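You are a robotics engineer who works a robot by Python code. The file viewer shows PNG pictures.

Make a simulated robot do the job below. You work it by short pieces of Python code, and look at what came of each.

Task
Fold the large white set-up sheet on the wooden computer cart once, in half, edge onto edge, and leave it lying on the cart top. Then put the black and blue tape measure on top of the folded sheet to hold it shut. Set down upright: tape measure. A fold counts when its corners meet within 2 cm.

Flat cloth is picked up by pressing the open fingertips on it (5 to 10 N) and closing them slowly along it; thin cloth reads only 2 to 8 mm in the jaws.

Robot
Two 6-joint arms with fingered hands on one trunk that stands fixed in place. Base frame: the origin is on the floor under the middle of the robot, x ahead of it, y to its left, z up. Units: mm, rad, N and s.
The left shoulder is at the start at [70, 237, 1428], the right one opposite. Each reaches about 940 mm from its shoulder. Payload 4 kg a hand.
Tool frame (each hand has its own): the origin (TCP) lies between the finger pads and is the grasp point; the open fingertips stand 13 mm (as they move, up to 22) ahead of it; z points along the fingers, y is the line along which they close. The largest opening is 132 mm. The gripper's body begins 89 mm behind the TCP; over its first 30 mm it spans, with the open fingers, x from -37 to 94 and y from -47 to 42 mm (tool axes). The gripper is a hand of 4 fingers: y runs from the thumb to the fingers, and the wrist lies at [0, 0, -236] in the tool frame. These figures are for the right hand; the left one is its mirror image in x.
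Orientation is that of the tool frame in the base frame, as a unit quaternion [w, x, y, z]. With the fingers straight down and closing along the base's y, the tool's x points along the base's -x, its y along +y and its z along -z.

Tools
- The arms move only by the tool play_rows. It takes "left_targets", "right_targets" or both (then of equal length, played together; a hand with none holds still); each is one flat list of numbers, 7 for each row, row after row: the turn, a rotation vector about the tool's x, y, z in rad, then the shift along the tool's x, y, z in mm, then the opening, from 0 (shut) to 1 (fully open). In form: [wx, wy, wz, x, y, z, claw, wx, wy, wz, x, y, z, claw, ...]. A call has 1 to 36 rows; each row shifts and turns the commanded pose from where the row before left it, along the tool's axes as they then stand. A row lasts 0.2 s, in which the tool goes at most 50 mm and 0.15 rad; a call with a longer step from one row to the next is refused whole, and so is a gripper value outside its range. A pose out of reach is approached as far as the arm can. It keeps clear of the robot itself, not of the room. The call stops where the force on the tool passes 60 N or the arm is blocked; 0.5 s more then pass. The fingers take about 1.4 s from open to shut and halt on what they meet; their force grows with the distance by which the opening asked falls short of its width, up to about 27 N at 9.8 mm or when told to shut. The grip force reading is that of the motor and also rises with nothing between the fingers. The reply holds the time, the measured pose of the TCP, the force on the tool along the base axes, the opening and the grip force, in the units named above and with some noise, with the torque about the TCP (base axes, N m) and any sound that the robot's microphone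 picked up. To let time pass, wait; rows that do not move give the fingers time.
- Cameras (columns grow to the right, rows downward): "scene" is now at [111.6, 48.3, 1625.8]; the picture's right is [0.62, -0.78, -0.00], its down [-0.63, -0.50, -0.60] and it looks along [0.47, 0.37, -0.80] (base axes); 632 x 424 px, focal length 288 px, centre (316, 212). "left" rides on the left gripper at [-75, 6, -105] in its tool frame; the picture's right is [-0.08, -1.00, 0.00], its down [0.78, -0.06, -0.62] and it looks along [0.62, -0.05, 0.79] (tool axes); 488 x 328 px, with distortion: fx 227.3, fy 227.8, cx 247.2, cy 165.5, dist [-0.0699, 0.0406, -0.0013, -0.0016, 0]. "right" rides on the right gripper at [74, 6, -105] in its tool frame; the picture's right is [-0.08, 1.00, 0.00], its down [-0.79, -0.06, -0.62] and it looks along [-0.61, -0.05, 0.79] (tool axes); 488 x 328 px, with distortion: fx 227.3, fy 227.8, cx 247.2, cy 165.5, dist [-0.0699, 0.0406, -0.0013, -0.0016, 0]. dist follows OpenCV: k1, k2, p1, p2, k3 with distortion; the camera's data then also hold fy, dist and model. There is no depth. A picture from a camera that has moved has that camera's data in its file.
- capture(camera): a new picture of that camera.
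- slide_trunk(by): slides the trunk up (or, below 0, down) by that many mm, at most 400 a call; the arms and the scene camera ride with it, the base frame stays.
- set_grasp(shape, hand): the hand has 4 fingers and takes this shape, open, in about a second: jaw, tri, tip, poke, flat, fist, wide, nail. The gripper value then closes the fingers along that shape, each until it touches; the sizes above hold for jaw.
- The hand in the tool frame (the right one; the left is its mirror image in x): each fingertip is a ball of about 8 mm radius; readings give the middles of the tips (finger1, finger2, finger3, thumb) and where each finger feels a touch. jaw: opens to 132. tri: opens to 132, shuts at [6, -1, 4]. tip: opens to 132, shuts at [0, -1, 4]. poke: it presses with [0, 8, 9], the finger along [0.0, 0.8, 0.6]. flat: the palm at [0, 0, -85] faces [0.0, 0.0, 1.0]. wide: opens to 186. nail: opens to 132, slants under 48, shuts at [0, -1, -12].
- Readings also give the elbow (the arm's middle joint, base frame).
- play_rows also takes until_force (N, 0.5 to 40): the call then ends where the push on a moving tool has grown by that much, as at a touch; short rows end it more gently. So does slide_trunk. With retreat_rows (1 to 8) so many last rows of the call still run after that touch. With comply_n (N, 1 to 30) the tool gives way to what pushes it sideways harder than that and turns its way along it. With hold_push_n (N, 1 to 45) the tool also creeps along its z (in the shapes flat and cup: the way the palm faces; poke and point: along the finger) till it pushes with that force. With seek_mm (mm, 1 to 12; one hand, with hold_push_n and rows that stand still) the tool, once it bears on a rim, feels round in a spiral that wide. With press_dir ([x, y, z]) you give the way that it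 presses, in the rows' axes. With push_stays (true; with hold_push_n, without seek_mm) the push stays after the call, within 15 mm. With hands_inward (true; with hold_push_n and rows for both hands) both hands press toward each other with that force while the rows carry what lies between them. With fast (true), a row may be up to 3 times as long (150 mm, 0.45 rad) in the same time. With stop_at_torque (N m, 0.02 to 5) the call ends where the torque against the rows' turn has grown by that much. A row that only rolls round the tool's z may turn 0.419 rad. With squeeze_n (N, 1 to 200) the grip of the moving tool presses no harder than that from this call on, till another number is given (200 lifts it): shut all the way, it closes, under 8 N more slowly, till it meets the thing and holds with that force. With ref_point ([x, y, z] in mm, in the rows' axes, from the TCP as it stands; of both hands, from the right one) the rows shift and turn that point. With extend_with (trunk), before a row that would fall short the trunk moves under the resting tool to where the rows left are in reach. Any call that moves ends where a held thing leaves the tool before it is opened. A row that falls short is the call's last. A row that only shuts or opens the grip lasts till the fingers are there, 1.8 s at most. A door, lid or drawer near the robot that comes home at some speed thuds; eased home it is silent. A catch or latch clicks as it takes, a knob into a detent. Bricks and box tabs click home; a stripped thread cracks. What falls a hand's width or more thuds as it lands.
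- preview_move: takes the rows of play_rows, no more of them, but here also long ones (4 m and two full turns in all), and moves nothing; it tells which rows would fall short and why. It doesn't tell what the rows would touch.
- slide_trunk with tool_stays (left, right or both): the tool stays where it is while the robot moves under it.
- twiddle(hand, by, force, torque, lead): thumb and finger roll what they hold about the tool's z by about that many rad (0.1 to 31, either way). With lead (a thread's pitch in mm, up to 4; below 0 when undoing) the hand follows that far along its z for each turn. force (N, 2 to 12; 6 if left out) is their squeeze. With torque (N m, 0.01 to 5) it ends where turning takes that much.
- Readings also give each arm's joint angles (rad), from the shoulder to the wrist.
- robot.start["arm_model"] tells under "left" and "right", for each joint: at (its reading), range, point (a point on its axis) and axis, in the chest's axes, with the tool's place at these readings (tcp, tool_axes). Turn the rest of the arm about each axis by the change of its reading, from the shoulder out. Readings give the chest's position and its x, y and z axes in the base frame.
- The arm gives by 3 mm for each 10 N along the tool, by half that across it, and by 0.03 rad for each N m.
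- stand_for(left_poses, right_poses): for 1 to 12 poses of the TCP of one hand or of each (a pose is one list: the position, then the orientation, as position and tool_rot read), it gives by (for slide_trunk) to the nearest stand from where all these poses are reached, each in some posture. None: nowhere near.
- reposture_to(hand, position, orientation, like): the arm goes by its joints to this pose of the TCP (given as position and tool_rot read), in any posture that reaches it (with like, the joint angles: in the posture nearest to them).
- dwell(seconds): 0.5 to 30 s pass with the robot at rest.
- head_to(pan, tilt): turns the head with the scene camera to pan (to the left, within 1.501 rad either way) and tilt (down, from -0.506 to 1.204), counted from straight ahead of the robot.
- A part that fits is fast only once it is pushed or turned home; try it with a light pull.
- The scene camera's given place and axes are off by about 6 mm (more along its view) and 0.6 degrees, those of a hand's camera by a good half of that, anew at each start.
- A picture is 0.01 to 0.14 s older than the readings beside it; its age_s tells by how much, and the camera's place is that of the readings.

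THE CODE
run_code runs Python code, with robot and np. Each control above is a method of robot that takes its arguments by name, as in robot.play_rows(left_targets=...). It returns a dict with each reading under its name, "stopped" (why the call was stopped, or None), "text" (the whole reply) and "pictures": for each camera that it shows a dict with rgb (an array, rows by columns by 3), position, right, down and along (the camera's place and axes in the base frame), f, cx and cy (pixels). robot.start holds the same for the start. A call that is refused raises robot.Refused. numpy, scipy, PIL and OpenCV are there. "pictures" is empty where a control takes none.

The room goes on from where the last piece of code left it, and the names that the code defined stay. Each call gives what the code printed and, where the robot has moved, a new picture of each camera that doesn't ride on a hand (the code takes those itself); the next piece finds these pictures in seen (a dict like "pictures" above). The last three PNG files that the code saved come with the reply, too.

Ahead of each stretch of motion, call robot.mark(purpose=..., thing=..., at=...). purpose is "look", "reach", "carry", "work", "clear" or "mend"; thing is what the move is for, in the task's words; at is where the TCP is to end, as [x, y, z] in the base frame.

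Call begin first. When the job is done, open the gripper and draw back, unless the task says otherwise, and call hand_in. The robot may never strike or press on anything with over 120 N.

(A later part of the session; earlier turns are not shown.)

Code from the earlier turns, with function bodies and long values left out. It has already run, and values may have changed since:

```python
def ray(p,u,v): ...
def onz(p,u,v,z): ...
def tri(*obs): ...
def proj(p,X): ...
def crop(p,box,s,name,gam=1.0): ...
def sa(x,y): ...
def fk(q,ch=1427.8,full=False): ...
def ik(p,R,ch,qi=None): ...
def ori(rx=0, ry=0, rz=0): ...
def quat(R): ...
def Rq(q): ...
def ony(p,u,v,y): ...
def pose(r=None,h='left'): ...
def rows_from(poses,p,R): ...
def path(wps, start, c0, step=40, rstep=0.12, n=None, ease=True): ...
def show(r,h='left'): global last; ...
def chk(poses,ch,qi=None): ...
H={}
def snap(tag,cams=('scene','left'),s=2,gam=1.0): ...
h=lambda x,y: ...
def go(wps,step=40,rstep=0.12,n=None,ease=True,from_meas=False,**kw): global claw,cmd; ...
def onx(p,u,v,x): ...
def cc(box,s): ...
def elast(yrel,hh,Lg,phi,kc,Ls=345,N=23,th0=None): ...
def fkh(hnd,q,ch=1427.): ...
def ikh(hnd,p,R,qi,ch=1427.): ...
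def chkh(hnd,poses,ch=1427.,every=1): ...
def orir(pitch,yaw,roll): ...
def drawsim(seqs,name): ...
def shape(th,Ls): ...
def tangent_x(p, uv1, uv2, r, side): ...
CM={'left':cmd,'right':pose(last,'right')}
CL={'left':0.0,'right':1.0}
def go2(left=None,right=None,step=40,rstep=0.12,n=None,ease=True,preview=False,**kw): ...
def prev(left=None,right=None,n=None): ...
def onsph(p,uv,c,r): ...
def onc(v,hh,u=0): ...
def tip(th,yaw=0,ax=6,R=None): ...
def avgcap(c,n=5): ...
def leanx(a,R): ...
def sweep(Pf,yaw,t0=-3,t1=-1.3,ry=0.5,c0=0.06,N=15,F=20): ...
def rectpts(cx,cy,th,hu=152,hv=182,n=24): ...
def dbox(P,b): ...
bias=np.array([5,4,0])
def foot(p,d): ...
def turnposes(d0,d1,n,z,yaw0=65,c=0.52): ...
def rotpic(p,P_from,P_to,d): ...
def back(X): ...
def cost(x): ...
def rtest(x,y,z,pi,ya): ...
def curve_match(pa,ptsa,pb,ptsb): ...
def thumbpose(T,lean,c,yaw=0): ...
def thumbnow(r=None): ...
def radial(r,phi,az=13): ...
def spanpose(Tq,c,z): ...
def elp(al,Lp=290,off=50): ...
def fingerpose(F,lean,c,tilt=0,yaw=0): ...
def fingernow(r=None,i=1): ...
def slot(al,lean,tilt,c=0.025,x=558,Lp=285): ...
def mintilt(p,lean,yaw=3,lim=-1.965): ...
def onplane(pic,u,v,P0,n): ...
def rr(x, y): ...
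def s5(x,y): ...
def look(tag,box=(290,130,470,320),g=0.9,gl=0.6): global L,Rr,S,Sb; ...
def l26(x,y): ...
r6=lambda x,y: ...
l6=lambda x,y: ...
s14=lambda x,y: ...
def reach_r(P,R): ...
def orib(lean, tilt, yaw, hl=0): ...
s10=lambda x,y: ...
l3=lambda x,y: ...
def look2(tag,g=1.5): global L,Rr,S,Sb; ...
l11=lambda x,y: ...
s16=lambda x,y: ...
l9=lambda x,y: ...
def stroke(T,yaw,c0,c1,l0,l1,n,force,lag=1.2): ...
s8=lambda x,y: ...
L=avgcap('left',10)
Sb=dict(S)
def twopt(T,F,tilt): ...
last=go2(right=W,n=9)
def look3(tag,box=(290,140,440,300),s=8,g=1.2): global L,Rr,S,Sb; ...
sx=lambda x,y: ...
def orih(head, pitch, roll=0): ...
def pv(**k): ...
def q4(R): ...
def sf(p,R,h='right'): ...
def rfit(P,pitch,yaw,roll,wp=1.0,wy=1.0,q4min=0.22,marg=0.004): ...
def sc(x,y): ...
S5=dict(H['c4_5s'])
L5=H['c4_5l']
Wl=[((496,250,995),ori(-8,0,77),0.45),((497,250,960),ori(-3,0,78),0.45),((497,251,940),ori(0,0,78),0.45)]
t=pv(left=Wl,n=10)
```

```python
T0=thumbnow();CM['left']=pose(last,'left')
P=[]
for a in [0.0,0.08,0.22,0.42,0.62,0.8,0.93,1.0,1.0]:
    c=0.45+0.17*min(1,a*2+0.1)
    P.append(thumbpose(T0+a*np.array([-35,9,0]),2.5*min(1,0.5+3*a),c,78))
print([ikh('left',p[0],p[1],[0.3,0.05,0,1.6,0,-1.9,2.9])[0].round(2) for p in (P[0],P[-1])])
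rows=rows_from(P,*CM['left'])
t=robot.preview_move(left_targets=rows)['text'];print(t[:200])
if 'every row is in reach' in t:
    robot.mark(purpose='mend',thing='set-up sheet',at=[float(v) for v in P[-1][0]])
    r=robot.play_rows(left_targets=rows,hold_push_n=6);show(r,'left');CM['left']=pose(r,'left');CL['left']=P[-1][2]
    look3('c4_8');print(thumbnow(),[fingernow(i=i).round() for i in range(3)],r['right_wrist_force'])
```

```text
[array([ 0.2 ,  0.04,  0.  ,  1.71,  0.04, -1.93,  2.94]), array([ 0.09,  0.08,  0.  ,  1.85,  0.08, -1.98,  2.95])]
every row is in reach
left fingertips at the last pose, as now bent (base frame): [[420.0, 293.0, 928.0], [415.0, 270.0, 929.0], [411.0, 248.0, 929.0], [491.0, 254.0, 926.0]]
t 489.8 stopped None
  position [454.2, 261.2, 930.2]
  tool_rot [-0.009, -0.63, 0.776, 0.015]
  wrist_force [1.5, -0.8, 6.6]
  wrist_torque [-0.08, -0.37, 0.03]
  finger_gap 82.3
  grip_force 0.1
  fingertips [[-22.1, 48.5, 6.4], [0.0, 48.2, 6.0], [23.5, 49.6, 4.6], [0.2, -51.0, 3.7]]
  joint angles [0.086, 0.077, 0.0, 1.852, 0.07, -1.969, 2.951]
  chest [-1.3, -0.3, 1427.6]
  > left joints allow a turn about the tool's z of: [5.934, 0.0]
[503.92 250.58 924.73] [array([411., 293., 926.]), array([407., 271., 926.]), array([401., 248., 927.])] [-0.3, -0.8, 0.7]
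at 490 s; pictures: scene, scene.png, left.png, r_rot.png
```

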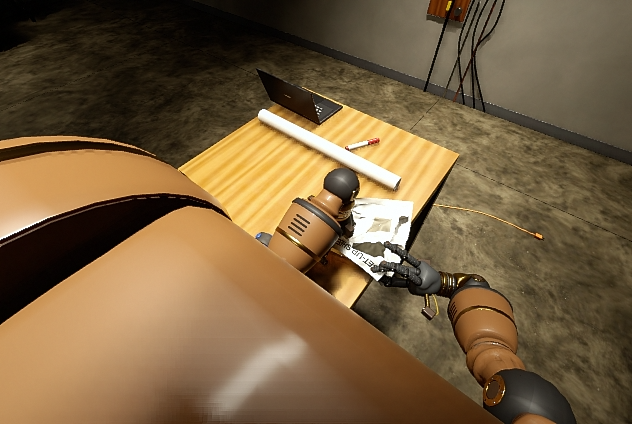

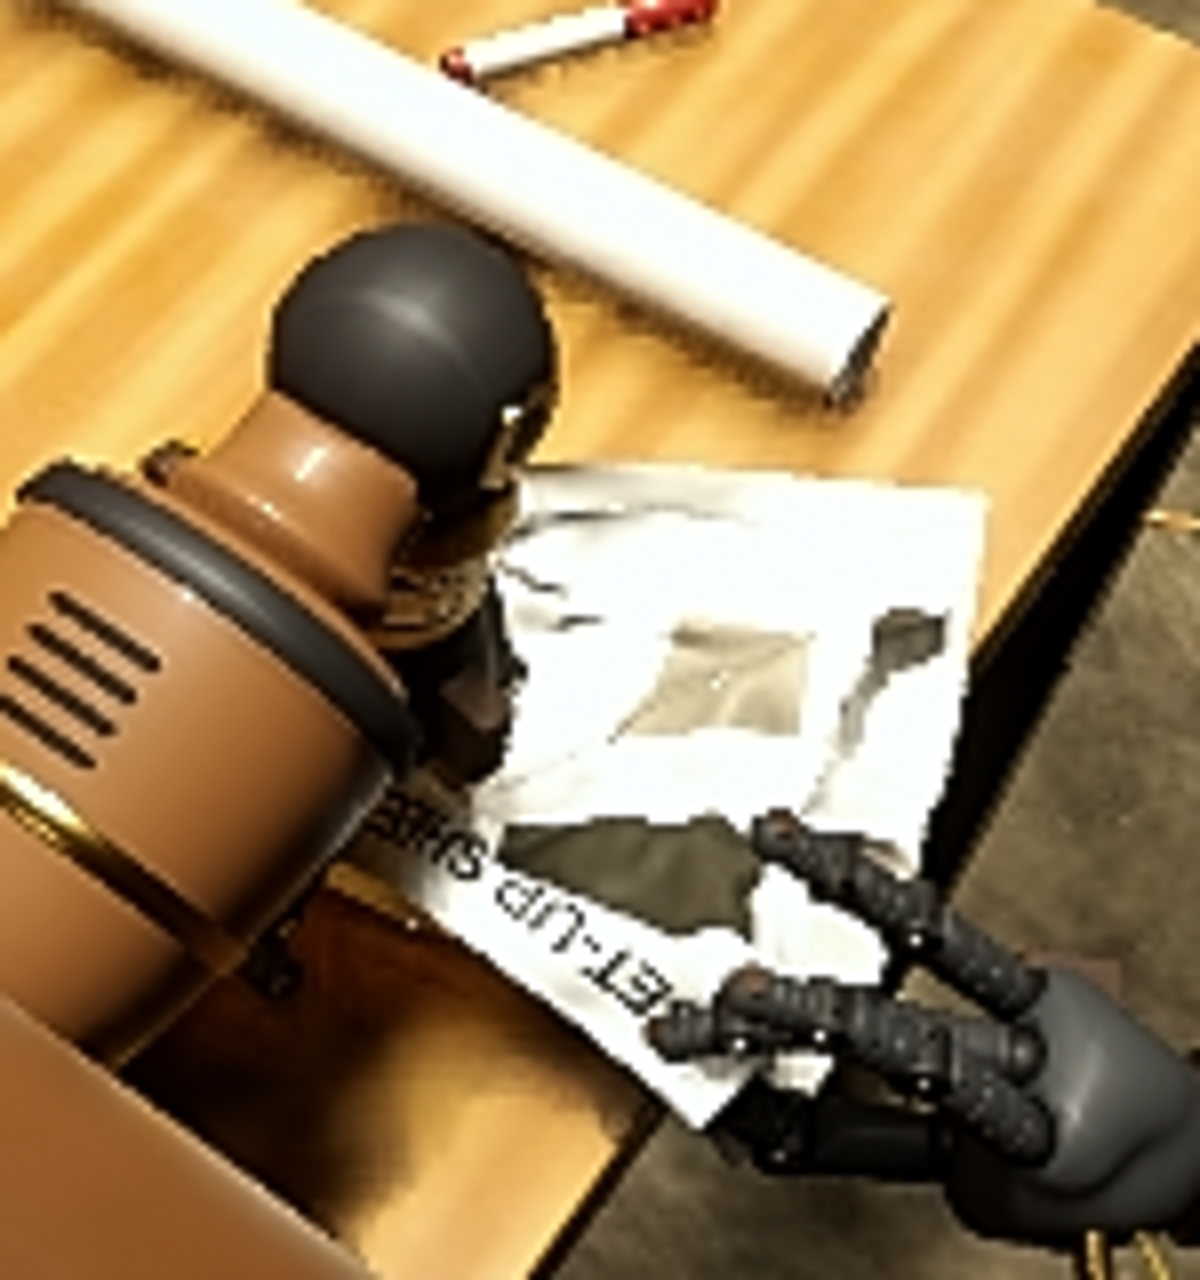

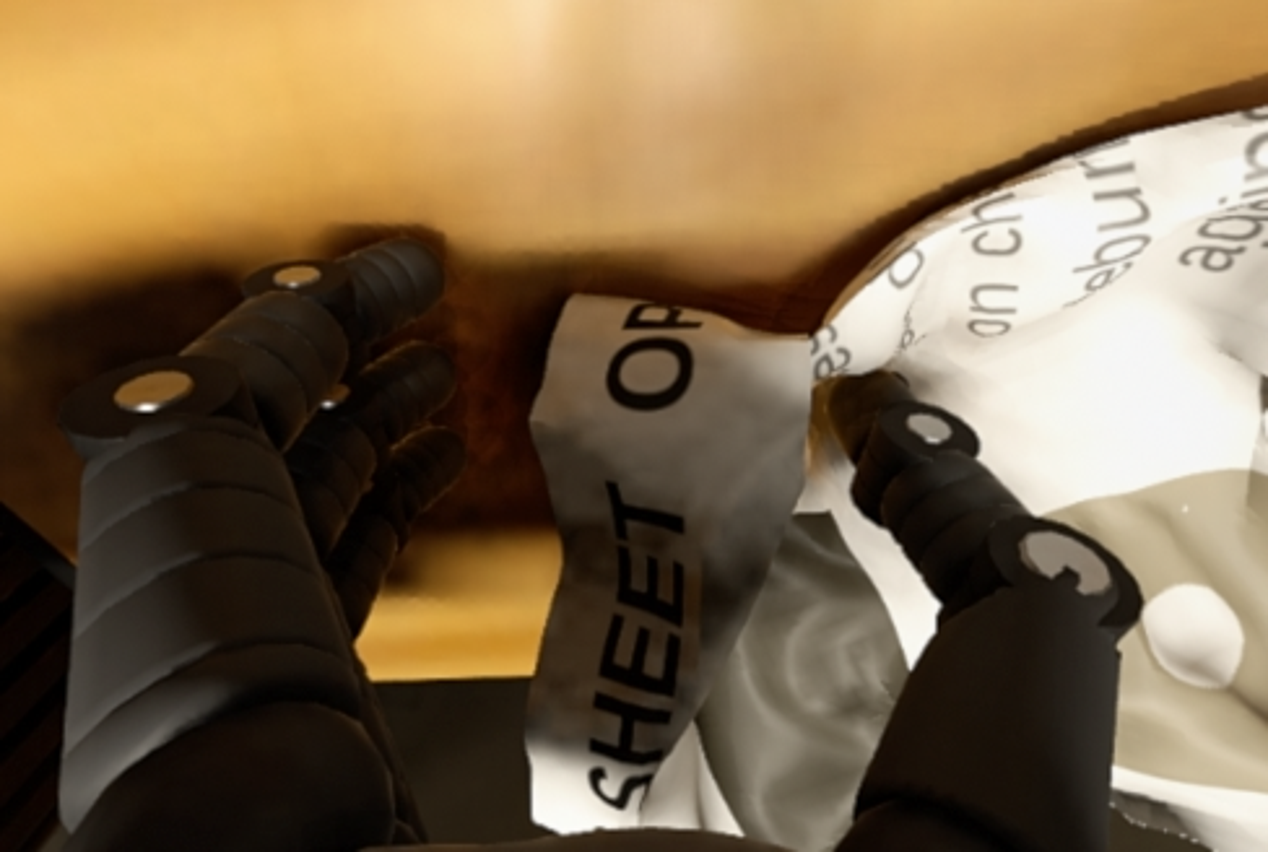

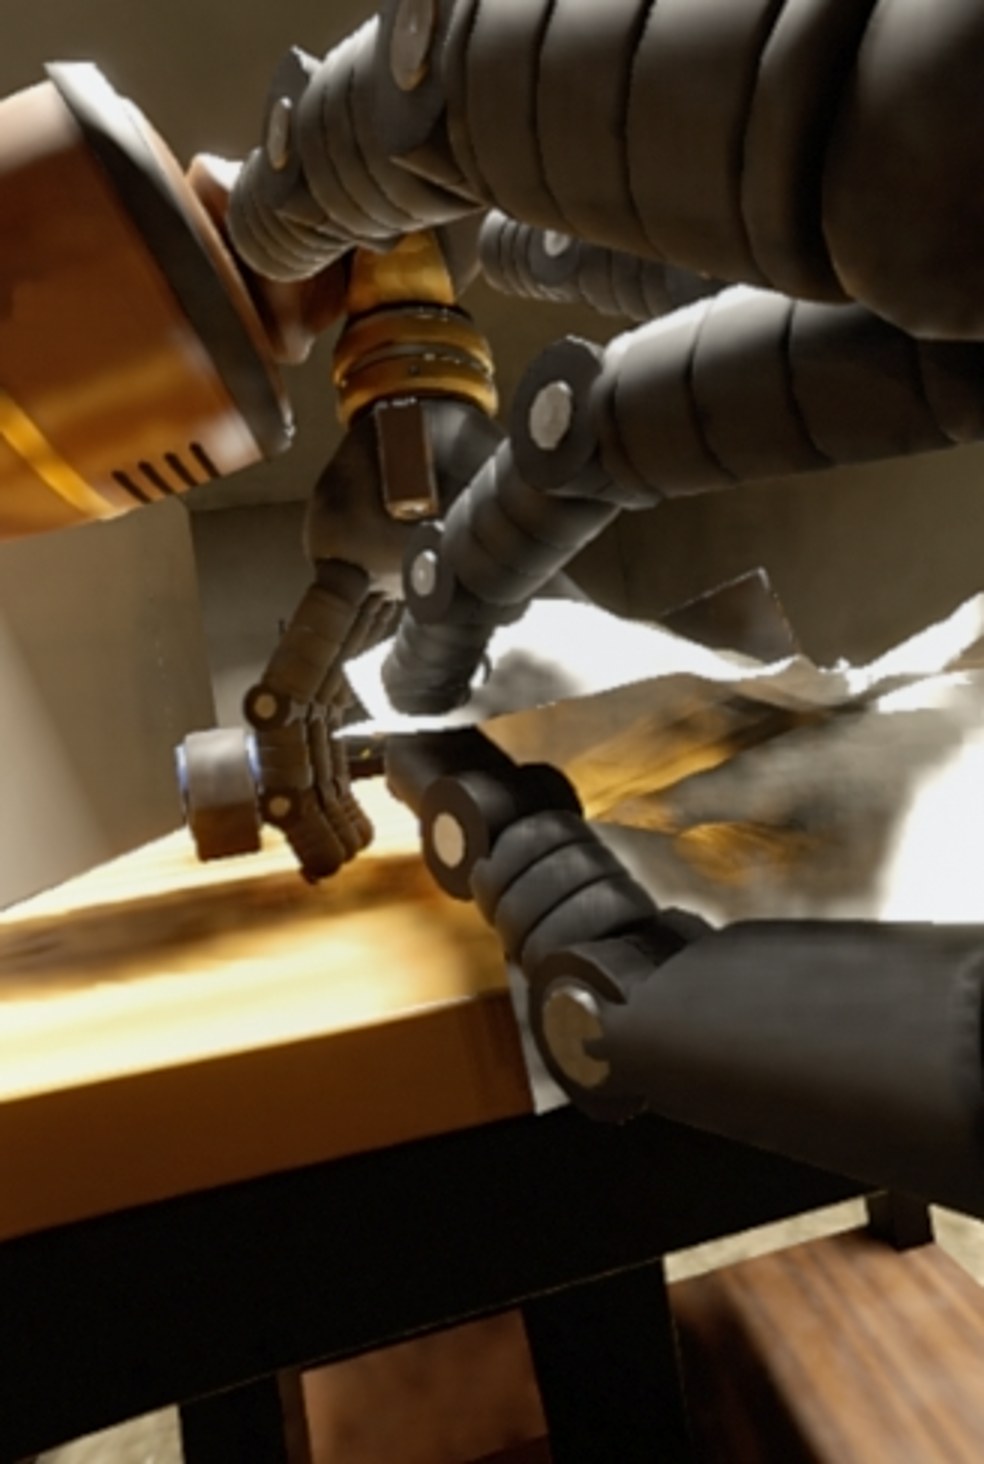

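```python
CM['left']=pose(last,'left')
Wl=[((458,261,975),ori(-6,0,77),0.62),((470,258,1022),ori(-15,0,75),0.58),((505,255,1022),ori(-12,0,75),0.3),((534,252,1000),ori(-6,0,76),0.08)]
t=pv(left=Wl,n=14);print(t)
if t=='OK':
    robot.mark(purpose='reach',thing='set-up sheet',at=[534,252,931])
    r=go2(left=Wl,n=13)
    look3('c4_9');print(thumbnow(),[fingernow(i=i).round() for i in range(3)],r['right_wrist_force'])
```

```text
OK
t 492.9 stopped None
  position [533.4, 253.8, 997.5]
  tool_rot [0.027, -0.614, 0.788, -0.037]
  wrist_force [-0.1, 0.4, 1.1]
  wrist_torque [0.01, 0.01, 0.0]
  finger_gap 13.6
  grip_force 0.0
  fingertips [[-22.8, 14.8, 5.2], [0.0, 15.3, 5.6], [23.6, 14.7, 4.6], [0.2, -13.9, 3.2]]
  joint angles [0.281, 0.072, 0.0, 1.801, 0.103, -1.993, 2.923]
  chest [-0.9, -0.1, 1427.6]
  > left joints allow a turn about the tool's z of: [5.934, 0.0]
[547.05 250.14 995.59] [array([525., 279., 991.]), array([519., 257., 991.]), array([514., 234., 992.])] [0.8, -0.7, 0.2]
at 493 s; pictures: scene, scene.png, left.png, r_rot.png
```

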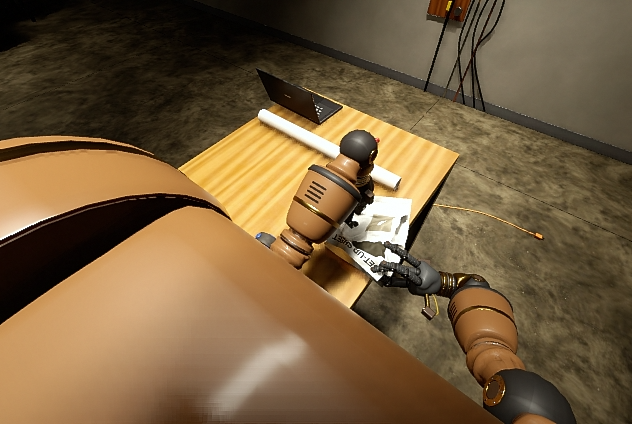

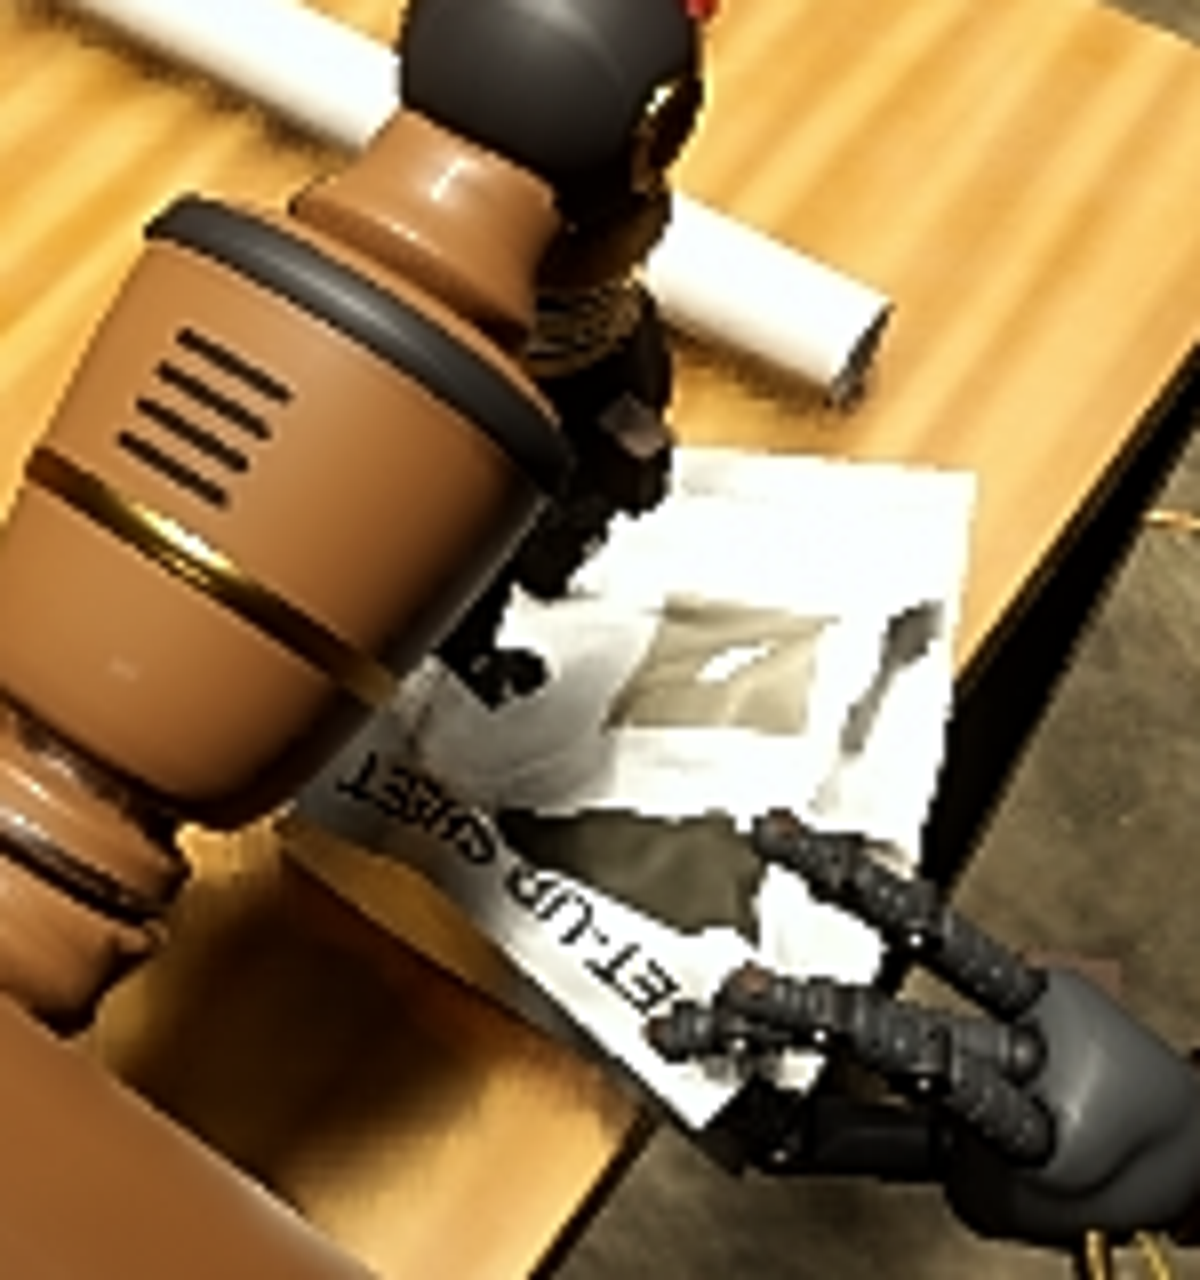

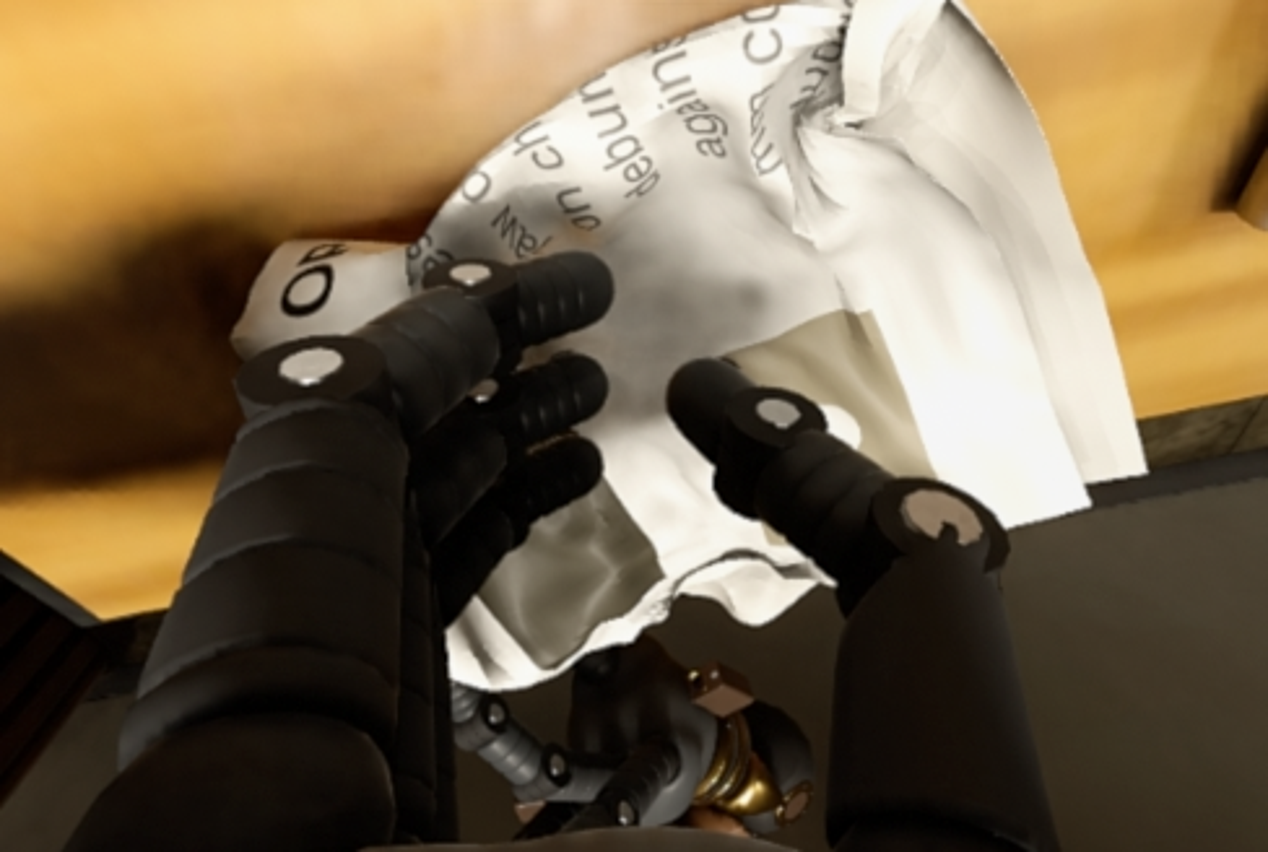

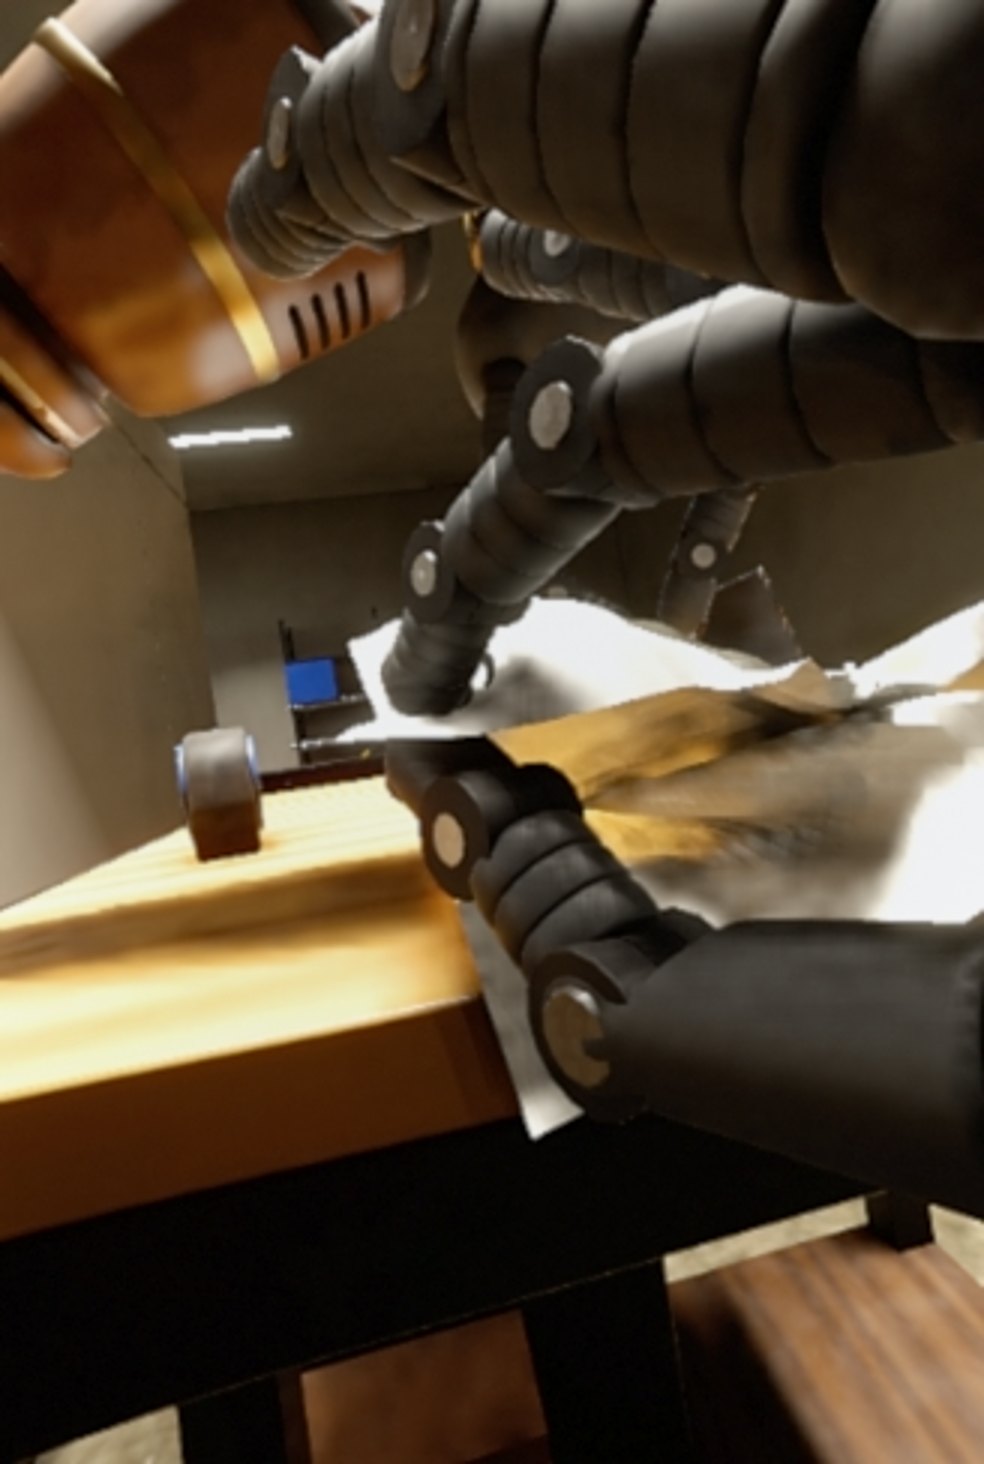

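```python
for z in (935,950,965): print(z,[np.round(onz(L,*l26(*p),z)) for p in [(420,243),(280,243),(580,85),(800,5)]])
CM['left']=pose(last,'left')
Wl=[((532,257,965),ori(-2,0,77),0.08),((531,258,941),ori(0,0,78),0.08)]
t=pv(left=Wl,n=8);print(t)
if t=='OK':
    robot.mark(purpose='work',thing='set-up sheet',at=[531,258,930])
    r=go2(left=Wl,n=7)
    r=go2(left=[((531,258,924),ori(0,0,78),0.08)],n=5,ease=False,until_force=7)
    CM['left']=pose(r,'left');print(r['right_wrist_force'])
    look3('c4_10')
    print(thumbnow(),[fingernow(i=i).round() for i in range(3)])
```

```text
935 [array([480., 277., 935.]), array([443., 286., 935.]), array([533., 307., 935.]), array([588., 314., 935.])]
950 [array([485., 282., 950.]), array([451., 289., 950.]), array([533., 309., 950.]), array([584., 316., 950.])]
965 [array([490., 287., 965.]), array([460., 293., 965.]), array([534., 311., 965.]), array([579., 317., 965.])]
OK
t 494.8 stopped None
  position [531.9, 257.6, 939.7]
  tool_rot [0.001, -0.63, 0.776, -0.002]
  wrist_force [0.6, -0.4, -0.1]
  wrist_torque [-0.01, -0.03, -0.02]
  finger_gap 10.3
  grip_force 0.1
  fingertips [[-23.0, 12.8, 5.0], [0.0, 13.8, 4.9], [23.5, 13.0, 4.4], [0.6, -15.3, 4.0]]
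  joint angles [0.278, 0.058, 0.0, 1.635, 0.061, -1.908, 2.941]
  chest [-0.8, 0.3, 1427.6]
  > left joints allow a turn about the tool's z of: [5.934, 0.0]
t 496.6 stopped stopped in row 5 (left hand): the force on the tool changed by as much as was asked; the commanded pose now lies on the row's line, as far along as the tool got
  position [532.3, 257.1, 930.7]
  tool_rot [0.001, -0.63, 0.776, -0.001]
  wrist_force [0.4, 0.5, 3.4]
  wrist_torque [0.03, 0.02, 0.0]
  finger_gap 9.8
  grip_force 0.1
  fingertips [[-23.0, 12.8, 5.0], [0.0, 13.8, 4.9], [23.5, 13.0, 4.4], [0.6, -15.3, 4.0]]
  joint angles [0.272, 0.054, 0.0, 1.614, 0.056, -1.883, 2.939]
  chest [-1.5, -0.1, 1427.6]
  > left joints allow a turn about the tool's z of: [5.934, 0.0]
  > stopped in row 5 (left hand): the force on the tool changed by as much as was asked; the commanded pose now lies on the row's line, as far along as the tool got
[-0.4, 0.6, 0.5]
[547.16 253.37 926.74] [array([525., 282., 926.]), array([519., 260., 926.]), array([515., 237., 926.])]
at 497 s; pictures: scene, scene.png, left.png, r_rot.png
```

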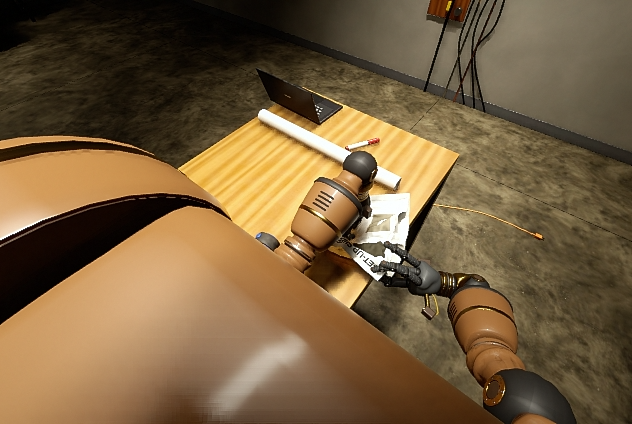

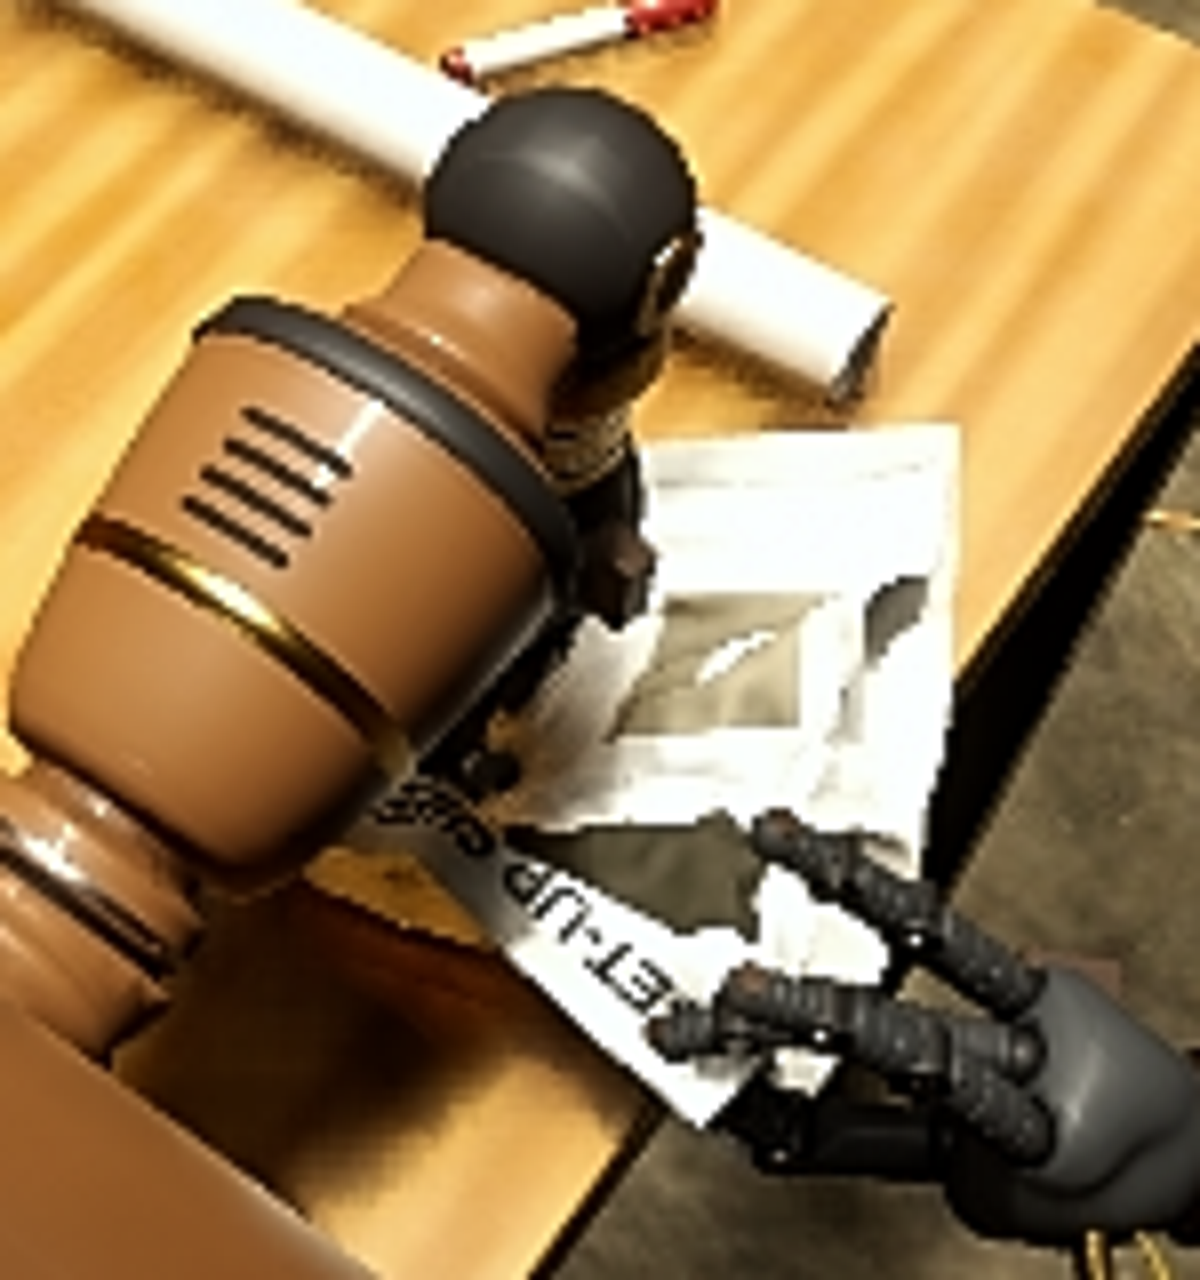

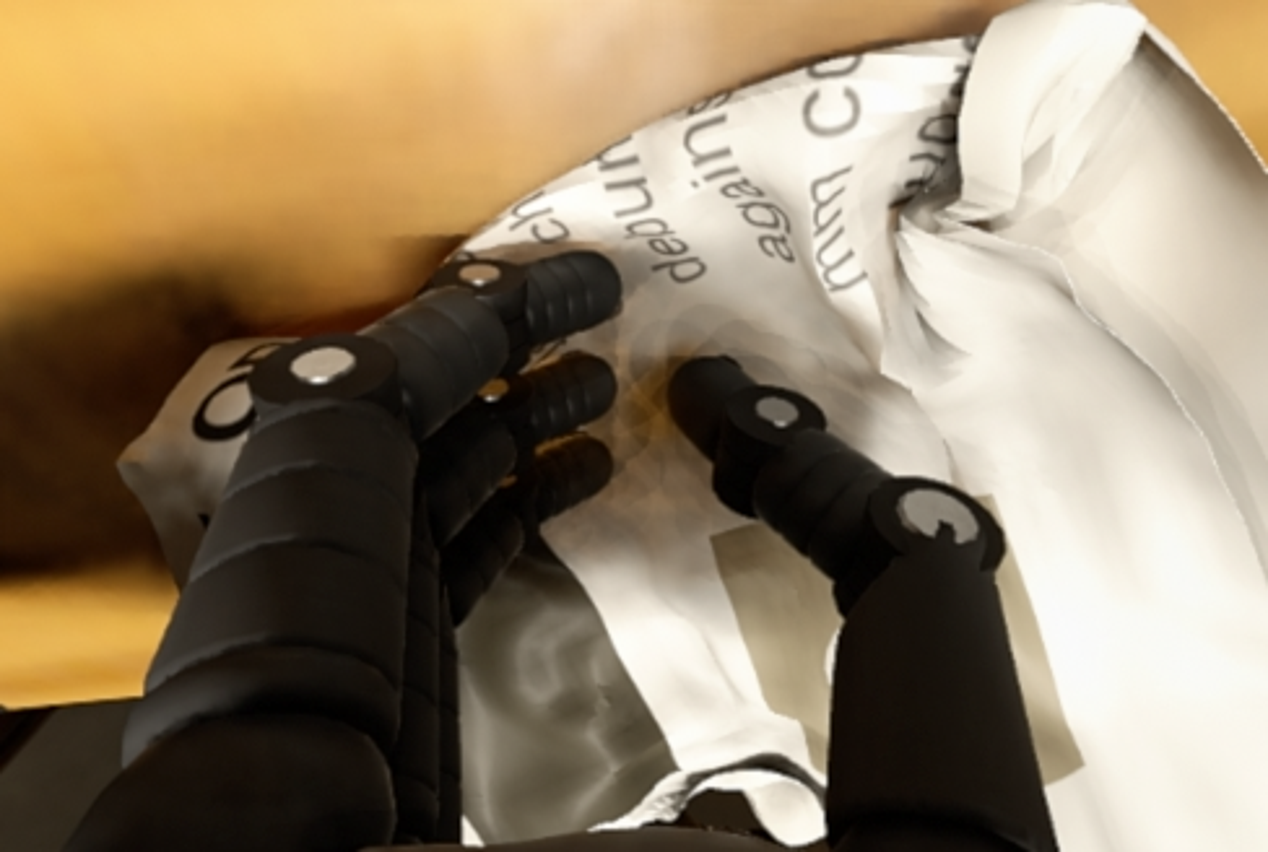

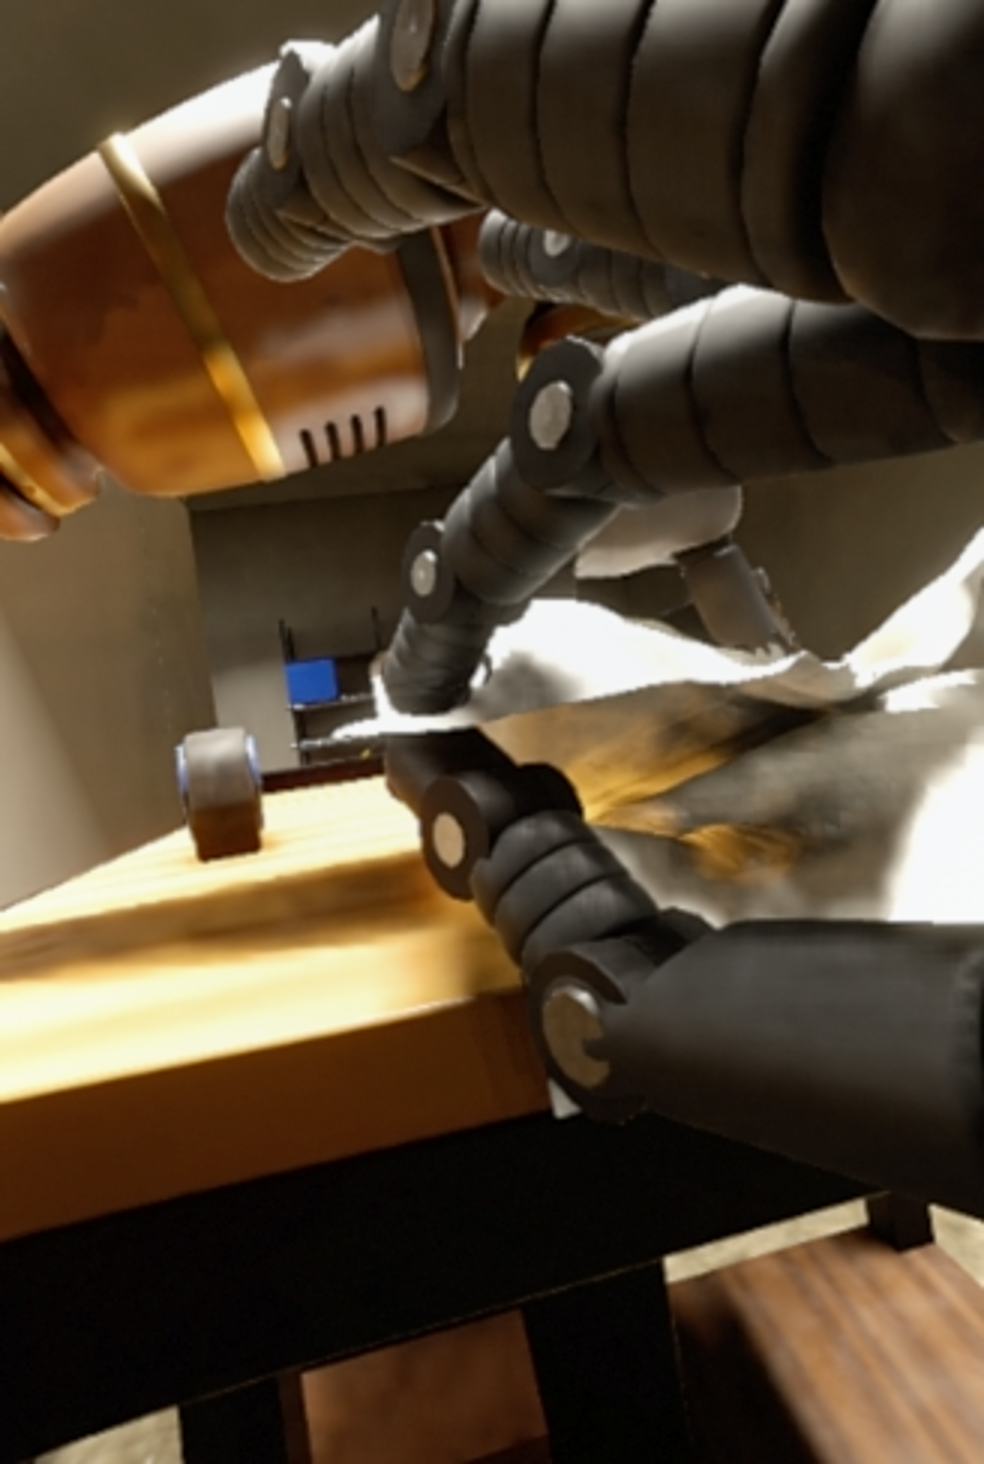

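```python
T0=thumbnow()
r=stroke(T0,78,0.08,0.55,2,2.5,10,12)
print(r['right_wrist_force'])
look3('c4_11');print(thumbnow(),[fingernow(i=i).round() for i in range(3)])
```

```text
t 499.5 stopped None
  position [503.7, 262.8, 929.1]
  tool_rot [-0.009, -0.629, 0.777, 0.014]
  wrist_force [0.9, 0.3, 13.1]
  wrist_torque [-0.09, -0.34, 0.01]
  finger_gap 73.3
  grip_force 3.2
  fingertips [[-22.3, 43.9, 4.8], [0.2, 44.8, 5.2], [22.6, 42.6, 5.4], [0.6, -47.9, 2.7]]
  joint angles [0.216, 0.068, 0.0, 1.684, 0.059, -1.93, 2.937]
  chest [-1.0, -1.1, 1426.5]
  > left joints allow a turn about the tool's z of: [5.934, 0.0]
[-0.9, 0.7, 0.1]
[550.31 252.28 924.81] [array([465., 294., 926.]), array([460., 272., 925.]), array([457., 250., 925.])]
at 500 s; pictures: scene, scene.png, left.png, r_rot.png
```

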